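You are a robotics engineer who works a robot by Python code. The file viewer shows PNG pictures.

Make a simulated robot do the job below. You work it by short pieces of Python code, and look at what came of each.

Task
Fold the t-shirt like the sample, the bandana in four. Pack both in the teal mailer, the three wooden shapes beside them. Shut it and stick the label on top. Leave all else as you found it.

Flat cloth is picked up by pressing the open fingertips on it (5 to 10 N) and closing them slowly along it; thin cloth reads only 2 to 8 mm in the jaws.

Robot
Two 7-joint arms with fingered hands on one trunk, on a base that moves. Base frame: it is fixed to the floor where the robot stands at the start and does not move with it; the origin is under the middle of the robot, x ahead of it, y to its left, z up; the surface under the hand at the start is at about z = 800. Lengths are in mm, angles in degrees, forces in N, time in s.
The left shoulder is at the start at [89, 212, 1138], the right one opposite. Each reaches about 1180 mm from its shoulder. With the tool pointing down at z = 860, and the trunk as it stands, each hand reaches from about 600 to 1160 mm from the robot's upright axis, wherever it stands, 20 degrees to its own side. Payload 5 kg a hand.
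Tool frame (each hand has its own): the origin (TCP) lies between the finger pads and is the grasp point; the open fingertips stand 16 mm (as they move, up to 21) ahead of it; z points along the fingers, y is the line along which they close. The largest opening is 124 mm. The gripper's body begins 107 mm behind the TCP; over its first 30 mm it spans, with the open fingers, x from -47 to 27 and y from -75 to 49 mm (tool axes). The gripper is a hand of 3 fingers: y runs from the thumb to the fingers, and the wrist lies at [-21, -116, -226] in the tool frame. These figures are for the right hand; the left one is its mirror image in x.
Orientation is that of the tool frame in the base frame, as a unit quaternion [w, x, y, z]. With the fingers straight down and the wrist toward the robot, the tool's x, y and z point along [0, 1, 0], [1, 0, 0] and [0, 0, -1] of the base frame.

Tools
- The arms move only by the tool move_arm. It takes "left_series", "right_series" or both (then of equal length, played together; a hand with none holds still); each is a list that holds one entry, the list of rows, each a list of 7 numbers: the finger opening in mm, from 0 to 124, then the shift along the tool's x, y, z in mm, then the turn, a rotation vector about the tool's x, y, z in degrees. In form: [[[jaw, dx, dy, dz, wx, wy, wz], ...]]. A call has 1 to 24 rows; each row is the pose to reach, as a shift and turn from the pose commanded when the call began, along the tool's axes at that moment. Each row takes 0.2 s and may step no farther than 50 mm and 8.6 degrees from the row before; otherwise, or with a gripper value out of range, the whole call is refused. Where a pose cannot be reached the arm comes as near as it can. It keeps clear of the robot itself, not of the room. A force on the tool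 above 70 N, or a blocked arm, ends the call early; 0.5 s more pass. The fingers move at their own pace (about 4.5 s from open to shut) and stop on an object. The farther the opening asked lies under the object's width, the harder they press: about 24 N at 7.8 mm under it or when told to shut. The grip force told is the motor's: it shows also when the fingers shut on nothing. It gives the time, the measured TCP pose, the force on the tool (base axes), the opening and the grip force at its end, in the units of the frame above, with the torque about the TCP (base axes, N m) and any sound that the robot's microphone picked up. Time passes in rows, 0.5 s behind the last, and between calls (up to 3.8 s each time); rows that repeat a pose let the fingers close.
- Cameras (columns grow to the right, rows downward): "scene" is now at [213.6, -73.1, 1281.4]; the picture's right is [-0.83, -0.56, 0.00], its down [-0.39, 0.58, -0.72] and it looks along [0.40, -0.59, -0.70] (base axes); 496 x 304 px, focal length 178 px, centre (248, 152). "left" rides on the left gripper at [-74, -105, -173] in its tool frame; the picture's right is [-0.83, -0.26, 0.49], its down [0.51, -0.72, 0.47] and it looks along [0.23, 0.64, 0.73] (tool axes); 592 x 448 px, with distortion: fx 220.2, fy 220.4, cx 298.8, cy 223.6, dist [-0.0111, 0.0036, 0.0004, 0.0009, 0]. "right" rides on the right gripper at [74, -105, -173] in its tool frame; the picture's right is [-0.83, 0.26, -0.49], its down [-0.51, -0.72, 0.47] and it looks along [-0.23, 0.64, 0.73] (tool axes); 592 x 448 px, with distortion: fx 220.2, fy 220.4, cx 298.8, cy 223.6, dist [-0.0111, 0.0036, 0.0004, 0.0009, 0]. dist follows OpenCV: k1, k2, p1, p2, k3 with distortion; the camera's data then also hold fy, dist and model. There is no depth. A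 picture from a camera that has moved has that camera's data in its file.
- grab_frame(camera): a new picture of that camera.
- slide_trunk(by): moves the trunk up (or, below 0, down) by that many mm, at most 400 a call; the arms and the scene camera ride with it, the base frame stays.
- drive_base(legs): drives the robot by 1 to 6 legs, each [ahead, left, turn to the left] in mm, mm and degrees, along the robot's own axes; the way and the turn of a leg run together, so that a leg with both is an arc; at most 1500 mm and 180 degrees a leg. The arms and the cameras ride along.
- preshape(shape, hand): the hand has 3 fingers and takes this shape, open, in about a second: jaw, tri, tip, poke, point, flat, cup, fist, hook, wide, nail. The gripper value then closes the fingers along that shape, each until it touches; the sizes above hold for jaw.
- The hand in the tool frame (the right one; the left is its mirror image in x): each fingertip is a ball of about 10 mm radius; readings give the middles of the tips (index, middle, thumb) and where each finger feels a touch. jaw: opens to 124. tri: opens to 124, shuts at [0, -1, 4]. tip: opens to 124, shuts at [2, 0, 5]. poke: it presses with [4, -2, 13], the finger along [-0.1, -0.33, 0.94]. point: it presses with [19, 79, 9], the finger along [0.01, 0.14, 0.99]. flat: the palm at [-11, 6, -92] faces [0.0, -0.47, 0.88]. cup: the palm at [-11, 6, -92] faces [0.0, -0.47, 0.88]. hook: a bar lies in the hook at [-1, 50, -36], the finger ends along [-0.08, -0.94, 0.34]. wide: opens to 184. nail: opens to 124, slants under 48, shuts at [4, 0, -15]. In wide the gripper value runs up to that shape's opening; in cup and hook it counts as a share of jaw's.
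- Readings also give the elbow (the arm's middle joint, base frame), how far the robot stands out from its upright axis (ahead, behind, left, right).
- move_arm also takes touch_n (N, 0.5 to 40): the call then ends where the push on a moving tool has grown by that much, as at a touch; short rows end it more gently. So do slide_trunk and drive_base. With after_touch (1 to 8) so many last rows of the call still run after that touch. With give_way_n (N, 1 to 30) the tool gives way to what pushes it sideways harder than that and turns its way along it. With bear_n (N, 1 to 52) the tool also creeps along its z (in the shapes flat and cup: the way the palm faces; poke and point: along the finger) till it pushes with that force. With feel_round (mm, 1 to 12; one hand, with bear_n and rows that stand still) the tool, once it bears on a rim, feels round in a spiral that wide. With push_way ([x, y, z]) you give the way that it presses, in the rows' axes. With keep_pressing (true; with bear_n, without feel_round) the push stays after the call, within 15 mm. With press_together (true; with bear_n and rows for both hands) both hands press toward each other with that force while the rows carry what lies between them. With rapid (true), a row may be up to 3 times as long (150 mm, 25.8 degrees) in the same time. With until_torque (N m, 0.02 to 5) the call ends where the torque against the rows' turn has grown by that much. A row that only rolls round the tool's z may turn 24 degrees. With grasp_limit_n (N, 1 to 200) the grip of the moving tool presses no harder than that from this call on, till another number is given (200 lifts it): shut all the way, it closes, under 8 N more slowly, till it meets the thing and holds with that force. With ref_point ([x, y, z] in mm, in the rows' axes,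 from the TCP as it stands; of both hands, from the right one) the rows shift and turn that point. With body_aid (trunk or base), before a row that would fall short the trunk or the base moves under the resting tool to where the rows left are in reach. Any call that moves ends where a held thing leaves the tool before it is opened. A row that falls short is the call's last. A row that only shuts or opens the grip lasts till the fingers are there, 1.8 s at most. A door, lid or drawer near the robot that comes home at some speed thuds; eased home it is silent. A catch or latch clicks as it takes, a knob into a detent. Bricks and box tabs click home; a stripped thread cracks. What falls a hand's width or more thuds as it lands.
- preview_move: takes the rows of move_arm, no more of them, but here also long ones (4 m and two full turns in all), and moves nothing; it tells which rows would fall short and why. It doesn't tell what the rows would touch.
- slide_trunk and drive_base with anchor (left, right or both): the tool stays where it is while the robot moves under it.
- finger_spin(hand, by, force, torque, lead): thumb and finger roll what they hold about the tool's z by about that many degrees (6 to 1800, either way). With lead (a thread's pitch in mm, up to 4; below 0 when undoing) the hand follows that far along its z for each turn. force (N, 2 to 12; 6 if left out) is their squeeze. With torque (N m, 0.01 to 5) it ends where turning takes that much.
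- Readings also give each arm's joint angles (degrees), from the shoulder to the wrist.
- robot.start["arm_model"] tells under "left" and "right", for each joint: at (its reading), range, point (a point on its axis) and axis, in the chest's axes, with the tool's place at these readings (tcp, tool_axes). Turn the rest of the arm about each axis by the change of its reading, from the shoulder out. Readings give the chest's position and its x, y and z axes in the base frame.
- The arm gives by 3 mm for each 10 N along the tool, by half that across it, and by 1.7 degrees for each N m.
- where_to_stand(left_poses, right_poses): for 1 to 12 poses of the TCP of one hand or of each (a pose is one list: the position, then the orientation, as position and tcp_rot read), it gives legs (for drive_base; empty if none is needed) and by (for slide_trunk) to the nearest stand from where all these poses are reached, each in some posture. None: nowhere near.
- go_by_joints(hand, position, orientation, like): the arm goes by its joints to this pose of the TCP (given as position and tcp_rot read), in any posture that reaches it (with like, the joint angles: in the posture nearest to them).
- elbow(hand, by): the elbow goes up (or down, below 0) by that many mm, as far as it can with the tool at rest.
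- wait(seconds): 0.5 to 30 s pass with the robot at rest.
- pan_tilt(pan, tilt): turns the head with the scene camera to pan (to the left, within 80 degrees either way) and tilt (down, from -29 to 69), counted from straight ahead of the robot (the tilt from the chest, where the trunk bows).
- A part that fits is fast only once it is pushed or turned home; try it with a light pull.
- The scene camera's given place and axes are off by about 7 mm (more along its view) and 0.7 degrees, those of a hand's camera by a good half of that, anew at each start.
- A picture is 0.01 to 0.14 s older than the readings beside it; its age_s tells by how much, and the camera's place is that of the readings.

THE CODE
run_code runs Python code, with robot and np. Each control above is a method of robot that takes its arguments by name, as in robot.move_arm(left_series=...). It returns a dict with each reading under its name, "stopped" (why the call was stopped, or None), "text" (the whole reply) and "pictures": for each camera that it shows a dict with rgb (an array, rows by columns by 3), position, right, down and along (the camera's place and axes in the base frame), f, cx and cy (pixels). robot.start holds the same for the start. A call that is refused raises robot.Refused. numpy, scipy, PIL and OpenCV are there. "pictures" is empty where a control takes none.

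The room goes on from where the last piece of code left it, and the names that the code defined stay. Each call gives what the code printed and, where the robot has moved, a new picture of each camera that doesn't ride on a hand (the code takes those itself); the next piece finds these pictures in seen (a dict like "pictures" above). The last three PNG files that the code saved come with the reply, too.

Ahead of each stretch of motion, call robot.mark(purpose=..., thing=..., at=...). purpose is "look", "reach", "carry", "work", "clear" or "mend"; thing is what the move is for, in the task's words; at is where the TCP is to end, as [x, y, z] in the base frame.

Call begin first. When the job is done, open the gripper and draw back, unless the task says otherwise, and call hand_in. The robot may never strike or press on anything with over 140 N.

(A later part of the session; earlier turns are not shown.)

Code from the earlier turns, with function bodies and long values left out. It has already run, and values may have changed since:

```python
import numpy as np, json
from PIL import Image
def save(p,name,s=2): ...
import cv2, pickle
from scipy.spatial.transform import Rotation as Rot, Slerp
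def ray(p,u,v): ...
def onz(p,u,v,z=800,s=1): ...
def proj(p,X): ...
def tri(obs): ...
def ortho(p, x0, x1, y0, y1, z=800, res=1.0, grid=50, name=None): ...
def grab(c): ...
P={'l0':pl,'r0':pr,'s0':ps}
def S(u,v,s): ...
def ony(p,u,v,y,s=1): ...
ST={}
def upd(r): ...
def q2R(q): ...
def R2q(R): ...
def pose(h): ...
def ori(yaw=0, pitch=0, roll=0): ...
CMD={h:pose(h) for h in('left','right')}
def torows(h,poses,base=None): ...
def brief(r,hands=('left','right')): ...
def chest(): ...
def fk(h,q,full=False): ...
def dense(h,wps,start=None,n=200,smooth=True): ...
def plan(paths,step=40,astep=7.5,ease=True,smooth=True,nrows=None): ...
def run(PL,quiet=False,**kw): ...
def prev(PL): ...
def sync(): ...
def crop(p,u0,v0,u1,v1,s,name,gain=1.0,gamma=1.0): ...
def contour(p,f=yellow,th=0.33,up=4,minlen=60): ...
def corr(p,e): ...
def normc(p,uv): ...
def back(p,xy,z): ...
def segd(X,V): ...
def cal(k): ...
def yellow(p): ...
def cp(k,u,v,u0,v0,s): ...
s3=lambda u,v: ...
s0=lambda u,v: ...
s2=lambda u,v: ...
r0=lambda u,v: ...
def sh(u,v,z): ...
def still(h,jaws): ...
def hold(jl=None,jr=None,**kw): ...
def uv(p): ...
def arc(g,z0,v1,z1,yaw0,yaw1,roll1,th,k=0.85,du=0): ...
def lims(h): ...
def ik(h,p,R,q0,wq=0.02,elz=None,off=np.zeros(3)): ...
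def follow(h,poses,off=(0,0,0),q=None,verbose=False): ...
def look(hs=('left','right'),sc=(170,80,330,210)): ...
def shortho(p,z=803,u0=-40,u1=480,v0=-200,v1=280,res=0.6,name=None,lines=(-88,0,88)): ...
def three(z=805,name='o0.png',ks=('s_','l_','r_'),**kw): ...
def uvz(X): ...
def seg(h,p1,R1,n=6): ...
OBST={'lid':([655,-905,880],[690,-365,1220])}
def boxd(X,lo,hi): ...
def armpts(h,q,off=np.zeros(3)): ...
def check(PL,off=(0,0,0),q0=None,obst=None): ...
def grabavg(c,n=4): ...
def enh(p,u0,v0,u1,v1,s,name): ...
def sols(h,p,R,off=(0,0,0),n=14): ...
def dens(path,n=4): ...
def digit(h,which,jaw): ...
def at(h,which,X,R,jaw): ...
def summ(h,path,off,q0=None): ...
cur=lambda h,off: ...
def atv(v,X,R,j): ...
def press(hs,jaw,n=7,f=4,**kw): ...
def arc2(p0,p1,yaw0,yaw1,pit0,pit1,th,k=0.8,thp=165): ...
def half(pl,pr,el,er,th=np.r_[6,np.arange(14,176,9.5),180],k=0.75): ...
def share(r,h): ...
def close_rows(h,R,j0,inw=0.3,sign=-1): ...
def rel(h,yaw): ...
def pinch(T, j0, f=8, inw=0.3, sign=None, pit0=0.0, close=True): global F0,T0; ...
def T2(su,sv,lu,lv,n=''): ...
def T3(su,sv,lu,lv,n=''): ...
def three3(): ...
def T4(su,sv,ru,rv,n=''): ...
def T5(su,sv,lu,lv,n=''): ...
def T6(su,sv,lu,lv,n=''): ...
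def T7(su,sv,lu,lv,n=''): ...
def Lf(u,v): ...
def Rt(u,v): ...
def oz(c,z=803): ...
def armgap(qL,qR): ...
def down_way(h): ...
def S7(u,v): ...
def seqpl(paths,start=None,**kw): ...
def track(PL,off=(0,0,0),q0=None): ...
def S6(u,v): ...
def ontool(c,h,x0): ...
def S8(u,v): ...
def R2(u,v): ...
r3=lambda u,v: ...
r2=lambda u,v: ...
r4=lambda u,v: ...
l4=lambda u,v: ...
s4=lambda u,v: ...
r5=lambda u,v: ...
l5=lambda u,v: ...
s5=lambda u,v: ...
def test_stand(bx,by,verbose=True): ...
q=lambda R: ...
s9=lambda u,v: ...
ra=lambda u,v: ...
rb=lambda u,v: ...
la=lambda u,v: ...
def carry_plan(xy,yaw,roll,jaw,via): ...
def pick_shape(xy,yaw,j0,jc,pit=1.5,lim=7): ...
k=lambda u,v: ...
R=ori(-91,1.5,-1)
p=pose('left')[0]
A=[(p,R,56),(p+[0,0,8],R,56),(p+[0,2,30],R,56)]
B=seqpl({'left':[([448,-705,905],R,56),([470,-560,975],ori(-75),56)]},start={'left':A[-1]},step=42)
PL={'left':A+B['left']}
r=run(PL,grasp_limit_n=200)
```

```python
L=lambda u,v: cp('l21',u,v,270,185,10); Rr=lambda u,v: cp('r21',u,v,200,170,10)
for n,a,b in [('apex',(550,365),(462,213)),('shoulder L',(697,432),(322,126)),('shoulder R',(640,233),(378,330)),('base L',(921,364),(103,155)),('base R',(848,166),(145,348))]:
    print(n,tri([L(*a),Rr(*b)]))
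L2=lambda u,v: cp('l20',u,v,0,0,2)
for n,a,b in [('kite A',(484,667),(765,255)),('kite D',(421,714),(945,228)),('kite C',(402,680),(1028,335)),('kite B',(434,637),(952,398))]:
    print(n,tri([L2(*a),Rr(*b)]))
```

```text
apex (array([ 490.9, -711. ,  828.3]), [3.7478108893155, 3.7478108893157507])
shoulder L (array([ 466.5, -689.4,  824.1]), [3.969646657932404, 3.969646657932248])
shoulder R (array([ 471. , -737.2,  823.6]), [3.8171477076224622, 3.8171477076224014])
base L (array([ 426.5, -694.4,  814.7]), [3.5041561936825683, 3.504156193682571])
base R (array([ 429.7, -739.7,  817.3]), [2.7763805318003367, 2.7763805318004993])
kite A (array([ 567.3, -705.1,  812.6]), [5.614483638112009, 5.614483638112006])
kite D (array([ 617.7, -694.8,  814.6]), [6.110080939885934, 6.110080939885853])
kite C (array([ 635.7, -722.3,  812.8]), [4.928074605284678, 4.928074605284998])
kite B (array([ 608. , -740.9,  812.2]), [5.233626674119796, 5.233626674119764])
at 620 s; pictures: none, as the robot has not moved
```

```python
robot.mark(purpose='mend',thing='wooden shape (pentagon)',at=[446,-720,828])
sync(); R=ori(-90,1,0)
A=plan({'left':[([456,-690,925],R,14),([453,-714,868],R,4),([453,-714,842],R,4)]},step=26)
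print(len(A['left']),check(A))
r=run(A)
r=run(plan({'left':[([453,-714,826],R,4)]},step=4,ease=False),touch_n=2)
print(r.get('left_touch'))
p=pose('left')[0]; CMD['left']=(p,R)
r=run({'left':[(p+[-2.5*k,-2.0*k,-1.0-1.0*k],R,4) for k in (0,1,2,3)]})
print(r.get('left_touch'))
P['r22']=grabavg('right',3); crop(P['r22'],200,150,320,220,8,'r.png',gain=1.3)
```

```text
left ik err 0.0 margin 18.8 table (107, 13, 9) {'lid': (94, 6, 5), 'wingL': (108, 6, 5), 'wingR': (162, 13, 8), 'front': (31, 13, 9), 'rwall': (40, 13, 9), 'lwall': (104, 6, 9), 'disp': (481, 3, 9)} q [116.7  -4.2 -91.6  85.7  83.7 -50.4  -0.6] elbow [ 434.9 -153.3 1082.1]
10 True
t 622.1 stopped: None
  left [453.9, -714.1, 842.6] F [0.0, -0.3, -0.1] open 3.1 grip 0.0 J [117.2, -4.3, -91.8, 85.5, 84.4, -50.4, -0.7] elb [435.0, -154.2, 1084.1]
  > left joints allow a turn about the tool's z of: [70.0, -110.0]
  > stops so far: 1
t 623.4 stopped: stopped in row 4 (left hand): the force on the tool changed by as much as was asked; the commanded pose now lies on the row's line, as far along as the tool got
  left [453.5, -714.1, 835.8] F [-0.2, 0.0, 1.0] open 3.4 grip 0.2 J [116.6, -4.3, -92.0, 85.4, 83.7, -50.1, -0.7] elb [435.0, -154.1, 1079.0]
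  > left_touch: [-, [21.0, 7.8, 14.9], -]
  > left joints allow a turn about the tool's z of: [70.0, -110.0]
  > stops so far: 1
  > stopped in row 4 (left hand): the force on the tool changed by as much as was asked; the commanded pose now lies on the row's line, as far along as the tool got
[None, [21.0, 7.8, 14.9], None]
t 624.6 stopped: None
  left [446.5, -719.3, 833.3] F [0.1, 0.5, 3.8] open 3.4 grip 0.2 J [116.4, -4.9, -92.2, 85.7, 82.7, -49.9, 0.5] elb [434.0, -158.8, 1078.0]
  > left_touch: [-, [20.9, 5.8, 13.8], [7.4, -15.9, 14.6]]
  > left joints allow a turn about the tool's z of: [70.0, -110.0]
  > stops so far: 1
[None, [20.9, 5.8, 13.8], [7.4, -15.9, 14.6]]
at 625 s; pictures: scene, r.png
```

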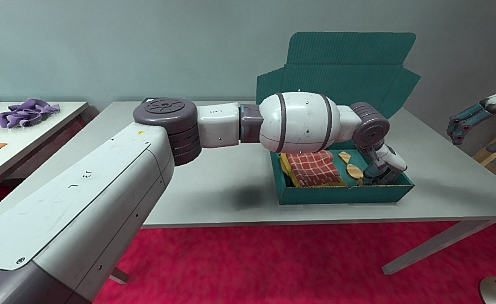

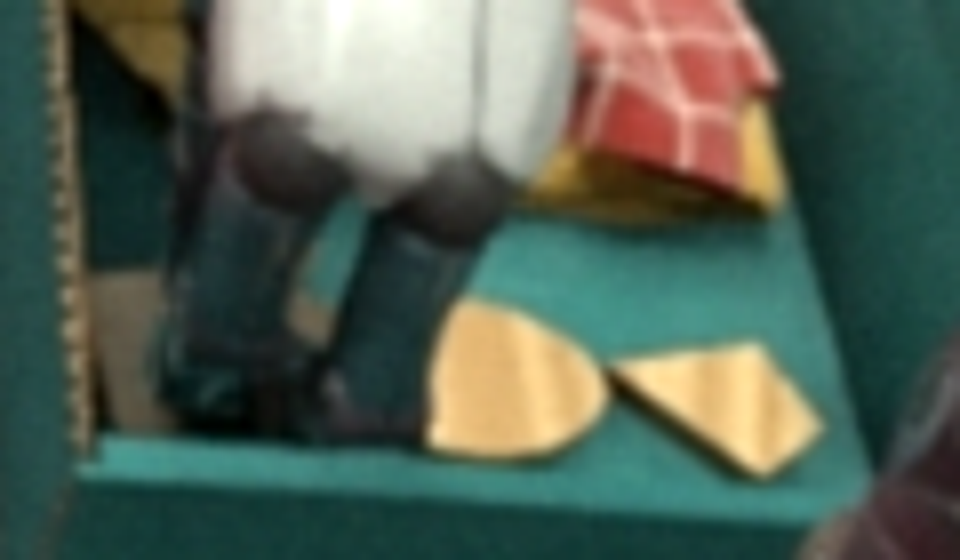

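```python
p=pose('left')[0]; CMD['left']=(p,R)
r=run({'left':[(p+[-0.7*k,-2.0*k,0],R,4) for k in (1,2,3,4,5,5,5)]},bear_n=3)
print(r.get('left_touch'))
P['r22']=grabavg('right',3); crop(P['r22'],200,150,320,220,8,'r.png',gain=1.3)
P['l22']=grabavg('left',3); crop(P['l22'],230,180,390,350,5,'l.png',gain=1.8)
```

```text
t 626.5 stopped: None
  left [442.8, -729.5, 832.1] F [0.1, -0.1, 0.0] open 3.6 grip 0.1 J [116.2, -6.1, -92.2, 84.7, 82.5, -50.0, 0.6] elb [432.0, -168.2, 1075.9]
  > left joints allow a turn about the tool's z of: [70.0, -110.0]
  > stops so far: 1
None
at 627 s; pictures: scene, r.png, l.png
```

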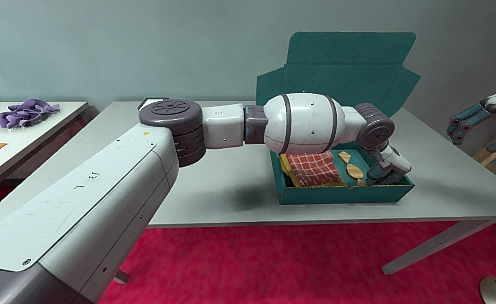

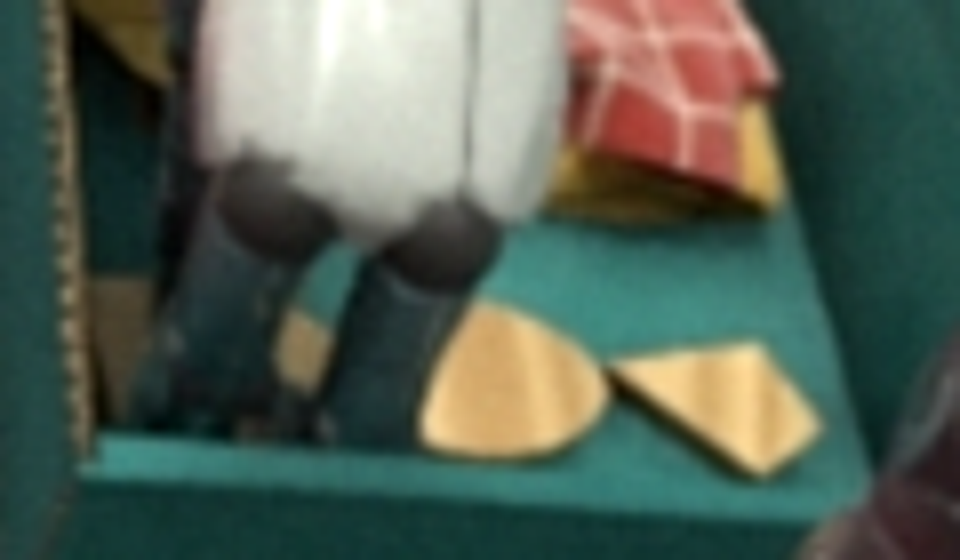

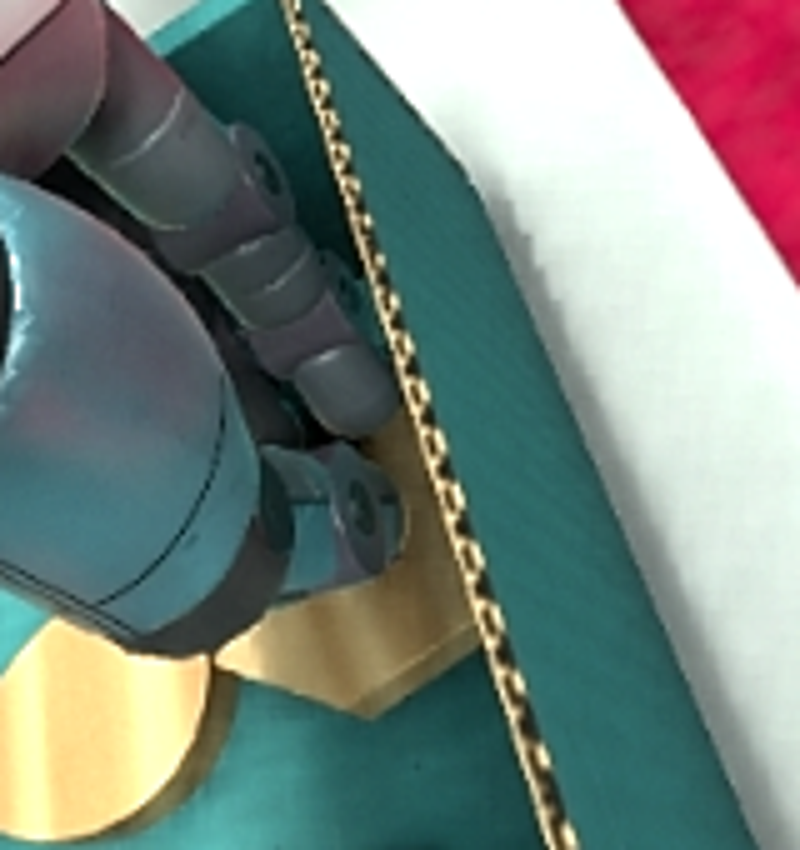

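```python
BX=dict(c=np.array([662.5,-617.,890.]),yaw=-2.3)
def bax():
    a=np.radians(BX['yaw']); return np.array([np.cos(a),np.sin(a),0]),np.array([-np.sin(a),np.cos(a),0]),np.array([0,0,1.])
def lidax(th):
    f,l,u=bax(); t=np.radians(th)
    s=-f*np.cos(t)+u*np.sin(t)      # along the lid from the hinge
    n=f*np.sin(t)+u*np.cos(t)       # lid's outer normal
    return s,l,n
def onplane(p,th,name,v0=-280,v1=280,s0=-20,s1=350,res=0.5,grid=20):
    s,l,n=lidax(th); vs=np.arange(v1,v0,-res); ss=np.arange(s1,s0,-res); Sg,V=np.meshgrid(ss,vs,indexing='ij')
    X=BX['c']+Sg.reshape(-1,1)*s+V.reshape(-1,1)*l
    uv=np.nan_to_num(proj(p,X),nan=-1e4).astype(np.float32).reshape(Sg.shape+(2,))
    im=np.ascontiguousarray(cv2.remap(p['rgb'],uv[...,0],uv[...,1],cv2.INTER_CUBIC)); im=np.clip(im*1.4,0,255).astype(np.uint8); ov=im.copy()
    for a in np.arange(np.ceil(s0/grid)*grid,s1,grid): r_=int((s1-a)/res); cv2.line(ov,(0,r_),(im.shape[1],r_),(255,255,255),1)
    for a in np.arange(np.ceil(v0/grid)*grid,v1,grid): c_=int((v1-a)/res); cv2.line(ov,(c_,0),(c_,im.shape[0]),(255,255,255),1)
    im=cv2.addWeighted(ov,0.2,im,0.8,0)
    for a in np.arange(np.ceil(s0/grid)*grid,s1,grid): cv2.putText(im,str(int(a)),(2,int((s1-a)/res)-2),0,0.4,(255,255,0),1)
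    for a in np.arange(np.ceil(v0/grid)*grid,v1,grid): cv2.putText(im,str(int(a)),(int((v1-a)/res)+2,12),0,0.35,(255,255,0),1)
    Image.fromarray(im).save(name)
onplane(cal('s9'),88.5,'a.png'); onplane(cal('s10'),88.5,'b.png')
```

```text
at 627 s; pictures: a.png, b.png
```

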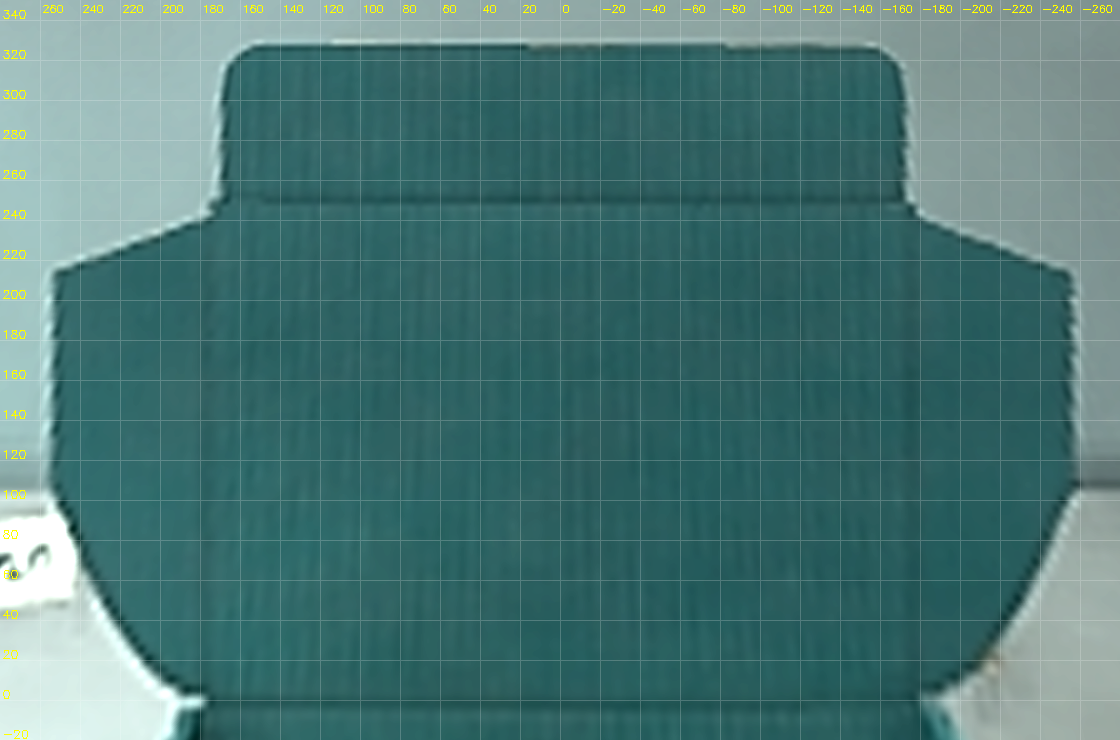

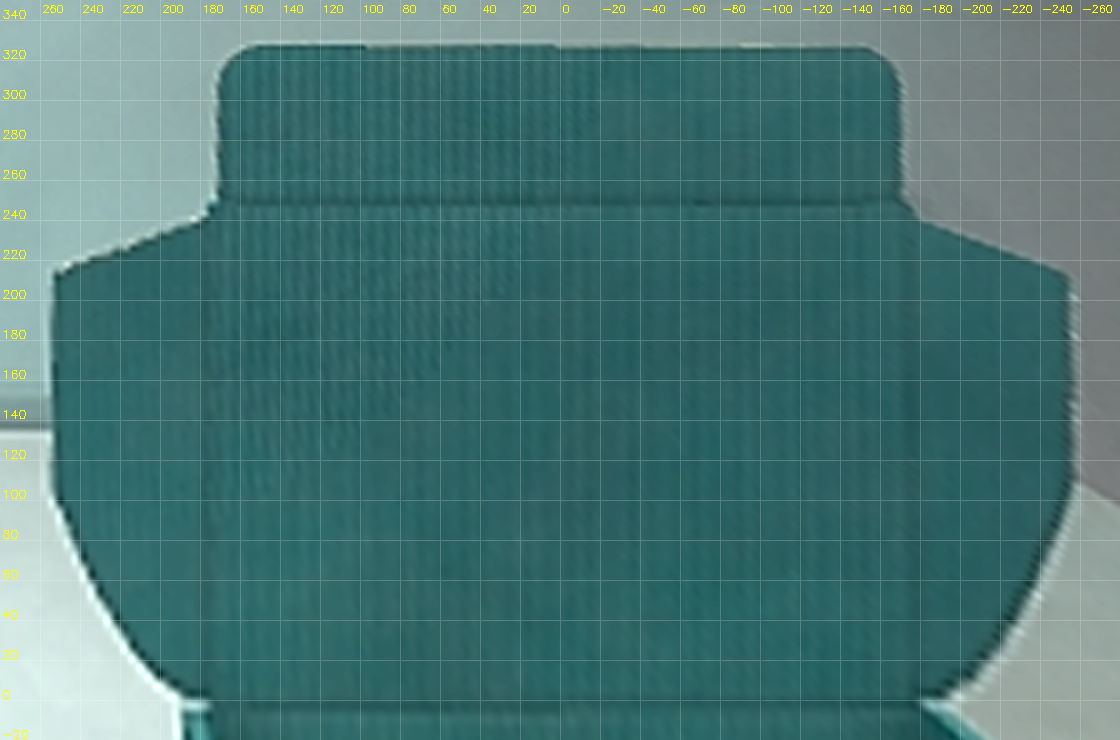

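```python
BX['c']=np.array([662.5,-618.5,890.]); SG={'left':1,'right':-1}
HOFF={'left':np.array([-2.,-1,-2]),'right':np.array([3.,4,0])}
def handR(h,th,psi,tilt=None):
    s,l,n=lidax(th if tilt is None else tilt); o=SG[h]*l; a=np.radians(psi)
    z=np.cos(a)*n-np.sin(a)*o; y=np.sin(a)*n+np.cos(a)*o
    return Rot.from_matrix(np.stack([np.cross(y,z),y,z],1))
def wingpt(h,th,phi,d,sv,e=0):
    s,l,n=lidax(th); o=SG[h]*l; a=np.radians(phi)
    return BX['c']+HOFF[h]+176*o+sv*s+d*(np.cos(a)*o-np.sin(a)*n)+e*(np.cos(a)*n+np.sin(a)*o)
def wpose(h,th,phi,psi,jaw,d=62,sv=175,e=11.5,tilt=None):
    return at(h,'fingers',wingpt(h,th,phi,d,sv,e),handR(h,th,psi,tilt),jaw)
HS=('left','right')
off=np.array([-280+122,-618+301.1,0])
sv_=dict(OBST); OBST.clear(); OBST.update({'box':([398,-807,800],[670,-418,891])})
seq=[(88.5,0,65,40,125,30),(88.5,0,65,40,62,30),(88.5,0,62,6,64,11.5),(88.5,20,40,6,64,11.5),(88.5,45,15,6,64,11.5),(88.5,80,15,10,60,11.5),(88.5,120,15,25,60,11.5),(88.5,93,15,4,60,11.5),(60,93,15,4,60,11.5),(40,93,15,4,60,11.5)]
PLw={h:[wpose(h,th,ph,ps,j,d,175,e,tilt=max(th,75)) for th,ph,ps,j,d,e in seq] for h in HS}
q0={'left':[111.8,82.1,-62.6,92.8,98.4,-70,-15.2],'right':[110,69,-63,98,104,-72,-27]}
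for h in HS:
    q=np.array(q0[h],float)
    for (p,R,j),sq in zip(PLw[h],seq):
        q,e1,e2=ik(h,p,R,q,off=off); X,rad=armpts(h,q,off)
        print(h,sq[:3],p,round(e1,1),q,'elb',fk(h,q,True)[2][3]+off,'tab',round((boxd(X,[340,-1240,0],[1140,460,800])-rad).min()),'box',round((boxd(X,*OBST['box'])-rad).min()))
OBST.clear(); OBST.update(sv_)
```

```text
left (88.5, 0, 65) [ 668.9 -326.8 1066.7] 0.0 [ 94.   57.1 -58.6  86.7 135.9  -7.2  27.8] elb [  58.6  -16.  1013.3] tab 153 box 220
left (88.5, 0, 65) [ 666.3 -389.8 1066.7] 0.0 [ 84.   49.  -42.8  90.8  77.4 -13.2  77. ] elb [ 74.8 -56.1 946.8] tab 128 box 175
left (88.5, 0, 62) [ 663.6 -381.2 1066.6] 0.0 [ 79.   46.5 -34.9  92.8  63.9 -17.   86.1] elb [ 67.5 -68.  917.5] tab 118 box 178
left (88.5, 20, 40) [ 642.5 -385.1 1066. ] 0.0 [ 63.7  22.3  -8.9 106.8  12.  -41.3 105.1] elb [  57.6 -225.   771.2] tab 72 box 104
left (88.5, 45, 15) [ 619.7 -399.2 1065.5] 0.0 [ 61.1   3.   -7.9 111.9 -30.9 -54.5 116.1] elb [  57.4 -380.9  730.4] tab 67 box 54
left (88.5, 80, 15) [ 597.9 -431.9 1064.9] 0.0 [ 59.3   0.5 -10.2 114.8 -34.5 -56.4 116.1] elb [  45.2 -403.6  722.5] tab 74 box 71
left (88.5, 120, 15) [ 593.4 -480.8 1064.9] 0.0 [ 59.2  -3.4 -13.6 114.1 -40.1 -57.3 117.5] elb [  43.7 -438.5  723. ] tab 76 box 75
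left (88.5, 93, 15) [ 594.9 -442.3 1064.9] 0.0 [ 59.1  -0.2 -11.  115.  -35.6 -56.8 116.4] elb [  43.8 -410.2  721.7] tab 75 box 74
left (60, 93, 15) [ 519.5 -439.2 1010.9] 0.0 [ 43.4  -3.6  -8.7 119.1 -53.5 -35.  134. ] elb [ -77.8 -437.9  673.9] tab 76 box 36
left (40, 93, 15) [ 486.5 -437.9  955.8] 0.0 [ 35.7  -5.9  -7.  119.7 -61.2 -28.3 140.8] elb [-140.5 -457.2  664.3] tab 48 box 5
right (88.5, 0, 65) [ 650.4 -906.9 1068.7] 0.0 [ 68.6  42.4 -15.2  94.   71.3 -27.1  70.3] elb [   48.4 -1140.6   863.6] tab 101 box 223
right (88.5, 0, 65) [ 652.9 -844.  1068.7] 0.0 [ 68.9  35.6 -14.6  96.9  58.  -30.3  78.1] elb [   69.  -1095.9   836.3] tab 82 box 174
right (88.5, 0, 62) [ 649.5 -852.3 1068.6] 0.0 [ 67.1  33.9 -11.8  98.8  51.3 -32.   82.1] elb [   63.6 -1085.2   822.7] tab 80 box 170
right (88.5, 20, 40) [ 628.8 -846.7 1068. ] 0.0 [ 60.8  11.1   0.4 110.8   7.3 -46.4  94.7] elb [  57.9 -917.   737.1] tab 68 box 82
right (88.5, 45, 15) [ 607.2 -830.9 1067.5] 0.0 [ 59.4  -9.   -0.2 113.7 -38.1 -50.7 107.1] elb [  47.5 -749.7  728.4] tab 72 box 63
right (88.5, 80, 15) [ 588.1 -796.5 1066.9] 0.0 [ 57.4 -12.   -2.9 115.8 -42.2 -51.4 107.7] elb [  30.9 -723.3  725. ] tab 81 box 80
right (88.5, 120, 15) [ 587.5 -747.4 1066.9] 0.0 [ 57.  -16.   -6.1 114.3 -48.8 -51.1 110.2] elb [  23.9 -689.1  731.3] tab 85 box 84
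right (88.5, 93, 15) [ 585.9 -785.9 1066.9] 0.0 [ 57.2 -12.7  -3.8 115.9 -43.6 -51.6 108.3] elb [  28.3 -717.1  725.2] tab 82 box 83
right (60, 93, 15) [ 510.5 -782.9 1012.9] 0.0 [ 41.4 -17.9  -1.8 119.7 -59.4 -27.  125.9] elb [ -93.7 -677.8  692.3] tab 80 box 41
right (40, 93, 15) [ 477.5 -781.5  957.8] 0.0 [ 33.9 -22.7   1.  120.2 -67.4 -17.7 133. ] elb [-153.3 -642.7  696.7] tab 53 box 13
at 627 s; pictures: none, as the robot has not moved
```

```python
sync()
p,R=CMD['left']
PL=plan({'left':[(p+[2,6,50],R,6),([455,-690,935],ori(-85),15),([490,-520,1000],ori(-55,0,-12),28),([530,-310,1030],ori(-25,0,-35),40)]},step=45)
print(len(PL['left']),check(PL))
robot.mark(purpose='clear',thing='wooden shape (pentagon)',at=[530,-310,1030])
r=run(PL)
print(check({h:[CMD[h]+(40,)] for h in HS},off=off))
robot.mark(purpose='reach',thing='teal mailer (lid wings)',at=[530,-310,1030])
r=upd(robot.drive_base(legs=[[-161,-315.5,-0.5]],anchor='both')); brief(r); sync(); print(r['robot x, y, heading'],r['chest position'])
P['s23']=grabavg('scene',6); P['l23']=grabavg('left',4); P['r23']=grabavg('right',4)
save(P['s23'],'s.png',3); save(P['l23'],'l.png'); crop(P['r23'],180,45,380,245,5,'r.png',gain=1.3)
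```

```text
left ik err 0.0 margin 17.1 table (122, 13, 0) {'lid': (73, 13, 9), 'wingL': (70, 13, 10), 'wingR': (166, 13, 1), 'front': (38, 13, 0), 'rwall': (42, 13, 0), 'lwall': (117, 6, 0), 'disp': (480, 3, 4)} q [120.   50.3 -77.3 119.1  87.2 -51.   56.8] elbow [ 292.   262.3 1125.4]
13 True
t 629.6 stopped: None
  left [529.7, -309.4, 1030.1] F [0.3, 0.1, -0.2] open 37.8 grip 0.0 J [119.9, 50.4, -77.2, 119.2, 87.0, -50.8, 56.6] elb [291.0, 263.0, 1124.9]
  > left joints allow a turn about the tool's z of: [210.0, -160.0]
  > stops so far: 1
left ik err 0.0 margin 47.7 table (275, 13, 0) {'lid': (152, 13, 0), 'wingL': (95, 13, 0), 'wingR': (504, 13, 0), 'front': (276, 13, 0), 'rwall': (532, 13, 0), 'lwall': (233, 13, 0), 'disp': (491, 13, 0)} q [111.6  58.9 -64.3  82.7 114.6 -67.3   5.3] elbow [  73.6   -8.5 1097.4]
right ik err 0.0 margin 41.7 table (264, 13, 0) {'lid': (182, 13, 0), 'wingL': (482, 13, 0), 'wingR': (147, 13, 0), 'front': (210, 13, 0), 'rwall': (200, 13, 0), 'lwall': (488, 13, 0), 'disp': (1058, 13, 0)} q [112.4  66.6 -65.3 102.3 101.3 -70.  -20.6] elbow [   32.7 -1251.4  1110.8]
True
t 637.5 stopped: None
  left [530.0, -309.0, 1030.2] F [-0.4, 0.0, -0.4] open 37.8 grip 0.0 J [114.0, 60.0, -67.8, 83.0, 116.5, -66.0, 4.4] elb [71.0, -6.0, 1107.2]
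  right [452.9, -926.4, 999.5] F [0.6, -0.1, 0.1] open 49.6 grip 0.1 J [109.3, 65.0, -60.9, 101.8, 99.9, -72.1, -20.3] elb [38.1, -1248.0, 1097.9]
  > stops so far: 1
[-279.8, -619.0, 0.2] [-208.8, -616.6, 1149.2]
at 637 s; pictures: scene, s.png, l.png, r.png
```

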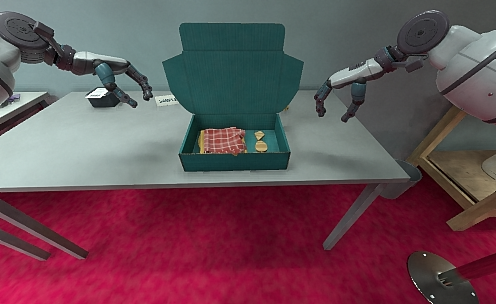

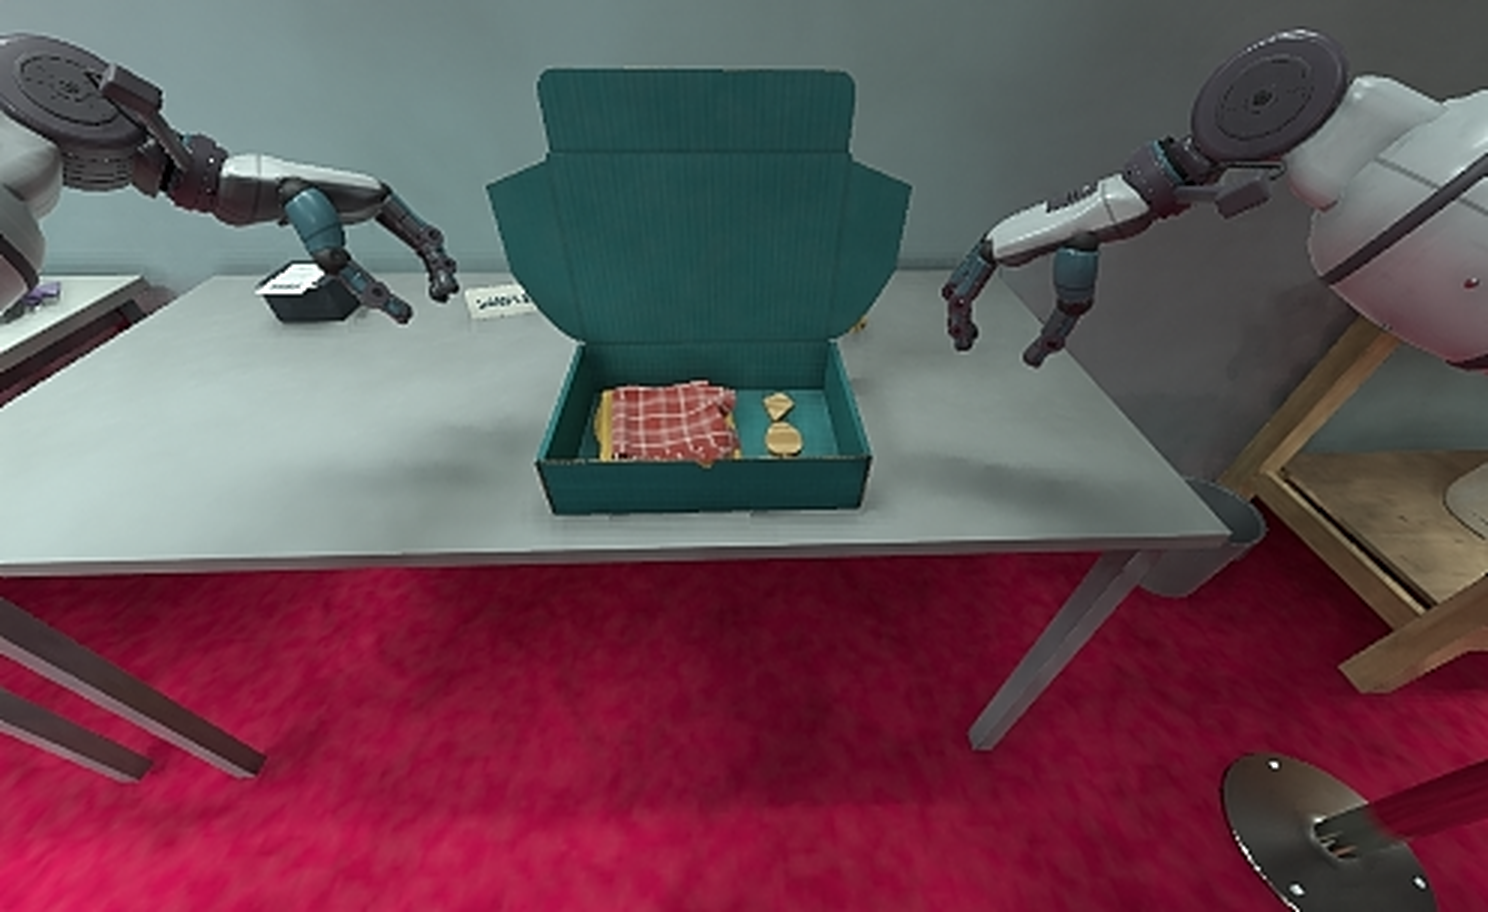

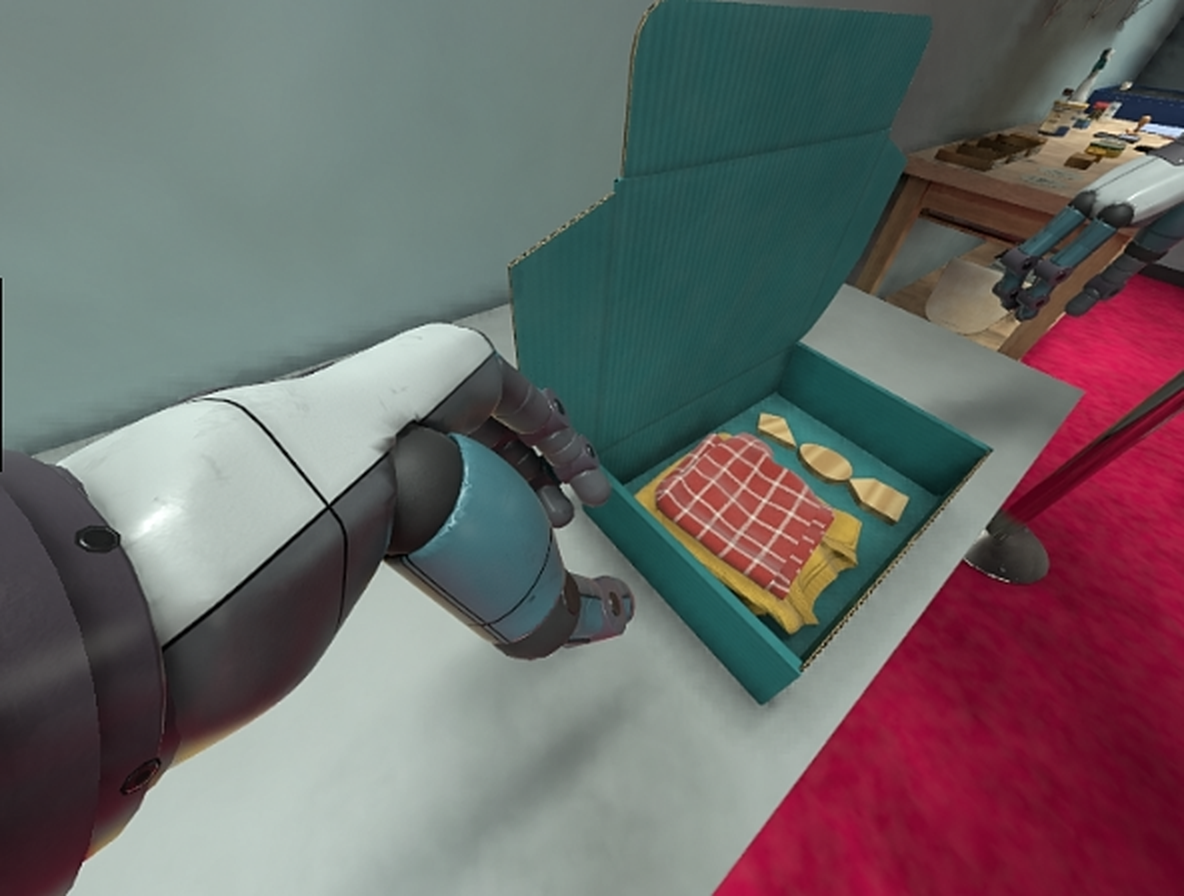

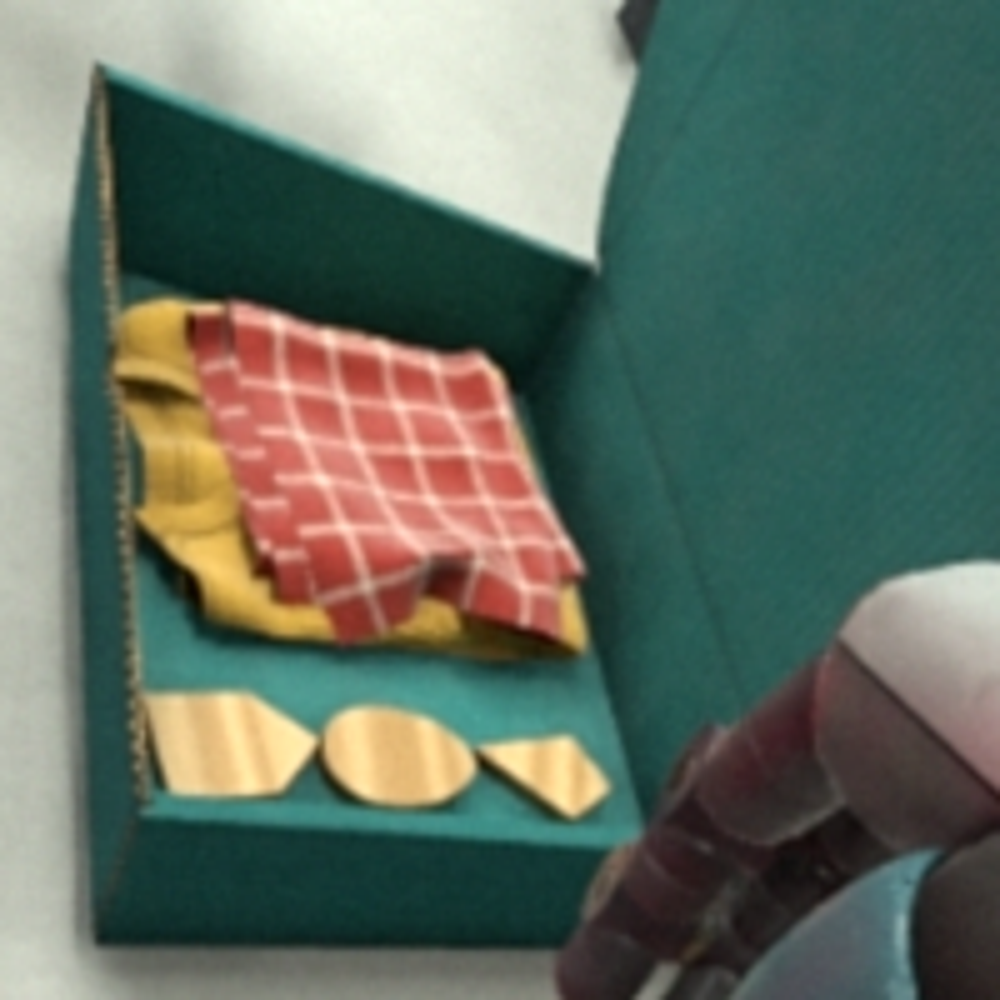

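```python
sync()
tg={h:wpose(h,88.5,0,65,40,125,175,28) for h in HS}
mid={'left':([590,-295,1055],None),'right':([560,-950,1050],None)}
paths={}
for h in HS:
    sl=Slerp([0,1],Rot.concatenate([CMD[h][1],tg[h][1]]))
    paths[h]=[(mid[h][0],sl(0.6),40),tg[h]]
PL=plan(paths,step=40,astep=8)
print(len(PL['left']),check(PL),track(PL)[0])
```

```text
left ik err 0.0 margin 22.9 table (155, 6, 15) {'lid': (158, 13, 0), 'wingL': (94, 13, 15), 'wingR': (511, 13, 0), 'front': (239, 8, 15), 'rwall': (539, 13, 0), 'lwall': (220, 12, 15), 'disp': (402, 13, 15)} q [ 94.5  58.2 -59.8  87.3 141.1  -6.6  23.4] elbow [  57.2  -13.3 1018.6]
right ik err 0.0 margin 22.0 table (170, 6, 15) {'lid': (172, 13, 15), 'wingL': (487, 13, 0), 'wingR': (96, 13, 15), 'front': (220, 13, 0), 'rwall': (208, 13, 0), 'lwall': (498, 13, 0), 'disp': (1063, 13, 0)} q [100.4  63.3 -70.4  94.1 142.    4.1  27. ] elbow [   40.4 -1239.7  1052.9]
16 True 612.2468857168614
at 637 s; pictures: none, as the robot has not moved
```

```python
def wpose(h,th,phi,psi,jaw,d=62,sv=175,e=11.5,tilt=None,beta=20):
    R=handR(h,th,psi,tilt)*Rot.from_euler('y',SG[h]*beta,degrees=True)
    return at(h,'fingers',wingpt(h,th,phi,d,sv,e),R,jaw)
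print(wpose('right',88.5,0,65,40)[1].apply([0,0,1]),wpose('left',88.5,0,65,40)[1].apply([0,0,1]))
def simq(PL,show=4):
    out={}
    for h in PL:
        q=np.array(ST[h+'_joint angles']); Q=[q]
        for p,R,j in PL[h]: q,e1,e2=ik(h,np.array(p),R,q); Q.append(q)
        Q=np.array(Q); out[h]=Q
        print(h,'max step',np.abs(np.diff(Q,axis=0)).max(0))
        for i in list(range(0,len(Q),show))+[len(Q)-1]: print('   ',i,Q[i],fk(h,Q[i],True)[2][3])
    return out
def foldrows(h,beta):
    rows=[wpose(h,88.5,0,65,40,d,175,28,beta=beta) for d in (100,80,62)]
    rows+=[wpose(h,88.5,0,62,6,64,beta=beta)]
    for ph in np.arange(6,121,6):
        ps=np.interp(ph,[0,35,60,120],[62,27,15,15]); j=np.interp(ph,[0,60,120],[6,6,25])
        rows.append(wpose(h,88.5,ph,ps,j,np.interp(ph,[0,45,80],[64,64,60]),beta=beta))
    return rows
for beta in (0,25):
    tg={h:wpose(h,88.5,0,65,40,125,175,28,beta=beta) for h in HS}
    paths={h:[(mid[h][0],Slerp([0,1],Rot.concatenate([CMD[h][1],tg[h][1]]))(0.6),40),tg[h]] for h in HS}
    PL=plan(paths,step=40,astep=8)
    PLf={h:PL[h]+foldrows(h,beta) for h in HS}
    print('beta',beta,len(PL['left'])); simq(PLf,6); print(track(PLf)[0])
```

```text
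[ 0.4  0.8 -0.3] [ 0.4 -0.9 -0.3]
beta 0 16
left max step [38.6 14.7 51.9  4.7  8.2 10.8 36. ]
    0 [114.   60.  -67.8  83.  116.5 -66.    4.4] [  71.8   -6.  1106.8]
    6 [105.2  64.3 -63.1  84.5 128.  -47.6  10.8] [  34.4   13.4 1079. ]
    12 [ 96.2  63.2 -59.1  87.  138.1 -23.1  18. ] [  29.5    9.3 1042.5]
    18 [100.   57.6 -68.4  90.3 141.6  -0.4  25.3] [  71.7  -17.9 1036.4]
    24 [119.4  58.2 -97.1 108.2 164.   48.1  14. ] [  87.   -16.1 1113.2]
    30 [ 75.4  35.  -40.8 113.8 154.8  74.6 -27. ] [  96.3 -148.1  854.3]
    36 [ 75.7  31.6 -43.  115.4 152.1  78.6 -28.1] [ 107.3 -173.5  844.2]
    40 [ 76.7  28.6 -44.6 114.4 150.3  80.3 -28.6] [ 120.1 -196.5  840.3]
right max step [51.4 11.  66.2  4.2  6.4 11.4 40.8]
    0 [109.3  65.  -60.9 101.8  99.9 -72.1 -20.3] [   38.4 -1247.6  1098.3]
    6 [100.5  67.2 -54.8  90.6 120.2 -54.1  -8.9] [   14.  -1257.1  1074. ]
    12 [ 91.1  65.9 -53.1  90.6 134.2 -23.3  11.5] [    8.9 -1252.6  1037.7]
    18 [106.6  61.4 -78.8  96.3 146.6   9.8  24.4] [   61.5 -1230.2  1069.1]
    24 [ 128.9   57.1 -109.8  111.4  164.    57.6   19.9] [   98.8 -1210.2  1152.8]
    30 [ 78.7  36.1 -46.1 114.8 153.   83.  -23.9] [  112.3 -1087.8   872.2]
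    36 [ 79.3  32.2 -48.3 115.6 150.3  86.8 -25.2] [  126.7 -1059.3   863. ]
    40 [ 80.4  29.  -49.8 114.  148.7  88.2 -25.7] [  140.5 -1035.2   860. ]
35.75675628707401
beta 25 14
left max step [ 3.8  2.1  4.6  4.4 14.8  8.5 14.3]
    0 [114.   60.  -67.8  83.  116.5 -66.    4.4] [  71.8   -6.  1106.8]
    6 [110.6  64.4 -67.2  86.7 116.2 -48.1  20.8] [  38.5   13.5 1098.5]
    12 [112.7  62.6 -74.   89.2  97.5 -27.1  57.1] [  53.3    5.1 1100.6]
    18 [111.5  57.7 -73.2  94.3  61.5 -27.5  97.3] [  86.   -17.7 1088.8]
    24 [102.8  50.9 -63.7 111.7  15.4 -73.7 143.7] [ 116.8  -52.7 1037.1]
    30 [103.6  43.9 -65.4 114.4   9.1 -93.1 150. ] [ 156.1  -95.3 1026.4]
    36 [104.2  39.6 -66.6 114.8   7.7 -97.4 150.8] [ 177.8 -123.4 1022.2]
    38 [104.5  37.9 -67.  114.    7.2 -98.4 151. ] [ 186.2 -135.2 1021.4]
right max step [ 2.5  2.5  2.7  3.9 12.1  8.2 16.9]
    0 [109.3  65.  -60.9 101.8  99.9 -72.1 -20.3] [   38.4 -1247.6  1098.3]
    6 [104.6  67.3 -57.7  93.5 107.5 -53.8   4.3] [   18.  -1257.   1087.3]
    12 [103.5  64.6 -61.7  94.7  83.4 -30.6  64.3] [   35.7 -1246.1  1073.9]
    18 [ 99.3  56.9 -56.7  99.6  49.9 -37.1 103.4] [   79.6 -1211.6  1038.6]
    24 [ 94.8  46.8 -53.2 113.9  10.3 -82.5 139.8] [  125.8 -1156.1   989.1]
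    30 [  96.4   39.   -56.3  115.1    2.3 -100.7  144.7] [  166.7 -1104.7   977.8]
    36 [  97.5   34.6  -58.2  114.6    0.3 -104.4  145.2] [  187.6 -1072.9   974.4]
    38 [  98.    32.9  -58.8  113.6   -0.3 -105.1  145.3] [  195.2 -1060.6   974.2]
28.466682229196607
at 637 s; pictures: none, as the robot has not moved
```

```python
BETA=25
tg={h:wpose(h,88.5,0,65,40,125,175,28,beta=BETA) for h in HS}
paths={h:[(mid[h][0],Slerp([0,1],Rot.concatenate([CMD[h][1],tg[h][1]]))(0.6),40),tg[h]] for h in HS}
PL=plan(paths,step=40,astep=8)
if check(PL):
    robot.mark(purpose='reach',thing='teal mailer (lid wings)',at=[float(v) for v in tg['right'][0]])
    r=run(PL)
P['s24']=grabavg('scene',6); P['l24']=grabavg('left',4); P['r24']=grabavg('right',4)
crop(P['s24'],120,10,350,185,5,'s.png',gain=1.2); save(P['l24'],'l.png'); save(P['r24'],'r.png')
```

```text
left ik err 0.0 margin 46.7 table (250, 6, 13) {'lid': (158, 13, 0), 'wingL': (86, 13, 13), 'wingR': (511, 13, 0), 'front': (280, 13, 0), 'rwall': (539, 13, 0), 'lwall': (238, 13, 0), 'disp': (424, 13, 13)} q [113.6  60.4 -75.8  88.9  84.7 -23.8  74. ] elbow [  69.6   -5.1 1100.6]
right ik err 0.0 margin 43.5 table (236, 6, 13) {'lid': (164, 13, 13), 'wingL': (487, 13, 0), 'wingR': (87, 13, 13), 'front': (221, 13, 0), 'rwall': (208, 13, 0), 'lwall': (498, 13, 0), 'disp': (1063, 13, 0)} q [101.1  61.2 -59.1  95.5  65.8 -31.1  88.7] elbow [   55.3 -1231.8  1057. ]
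t 640.9 stopped: None
  left [667.5, -329.3, 1068.8] F [0.0, 0.0, -1.1] open 38.1 grip 0.0 J [114.7, 60.4, -77.4, 88.8, 85.9, -23.2, 73.1] elb [70.1, -5.1, 1105.0]
  right [648.6, -905.5, 1070.7] F [-0.1, -0.4, 2.0] open 41.2 grip 0.1 J [103.8, 62.0, -62.9, 95.5, 65.8, -29.7, 90.3] elb [53.9, -1235.0, 1068.1]
  > left joints allow a turn about the tool's z of: [10.0, -150.0]
  > right joints allow a turn about the tool's z of: [150.0, -20.0]
  > stops so far: 1
at 641 s; pictures: scene, s.png, l.png, r.png
```

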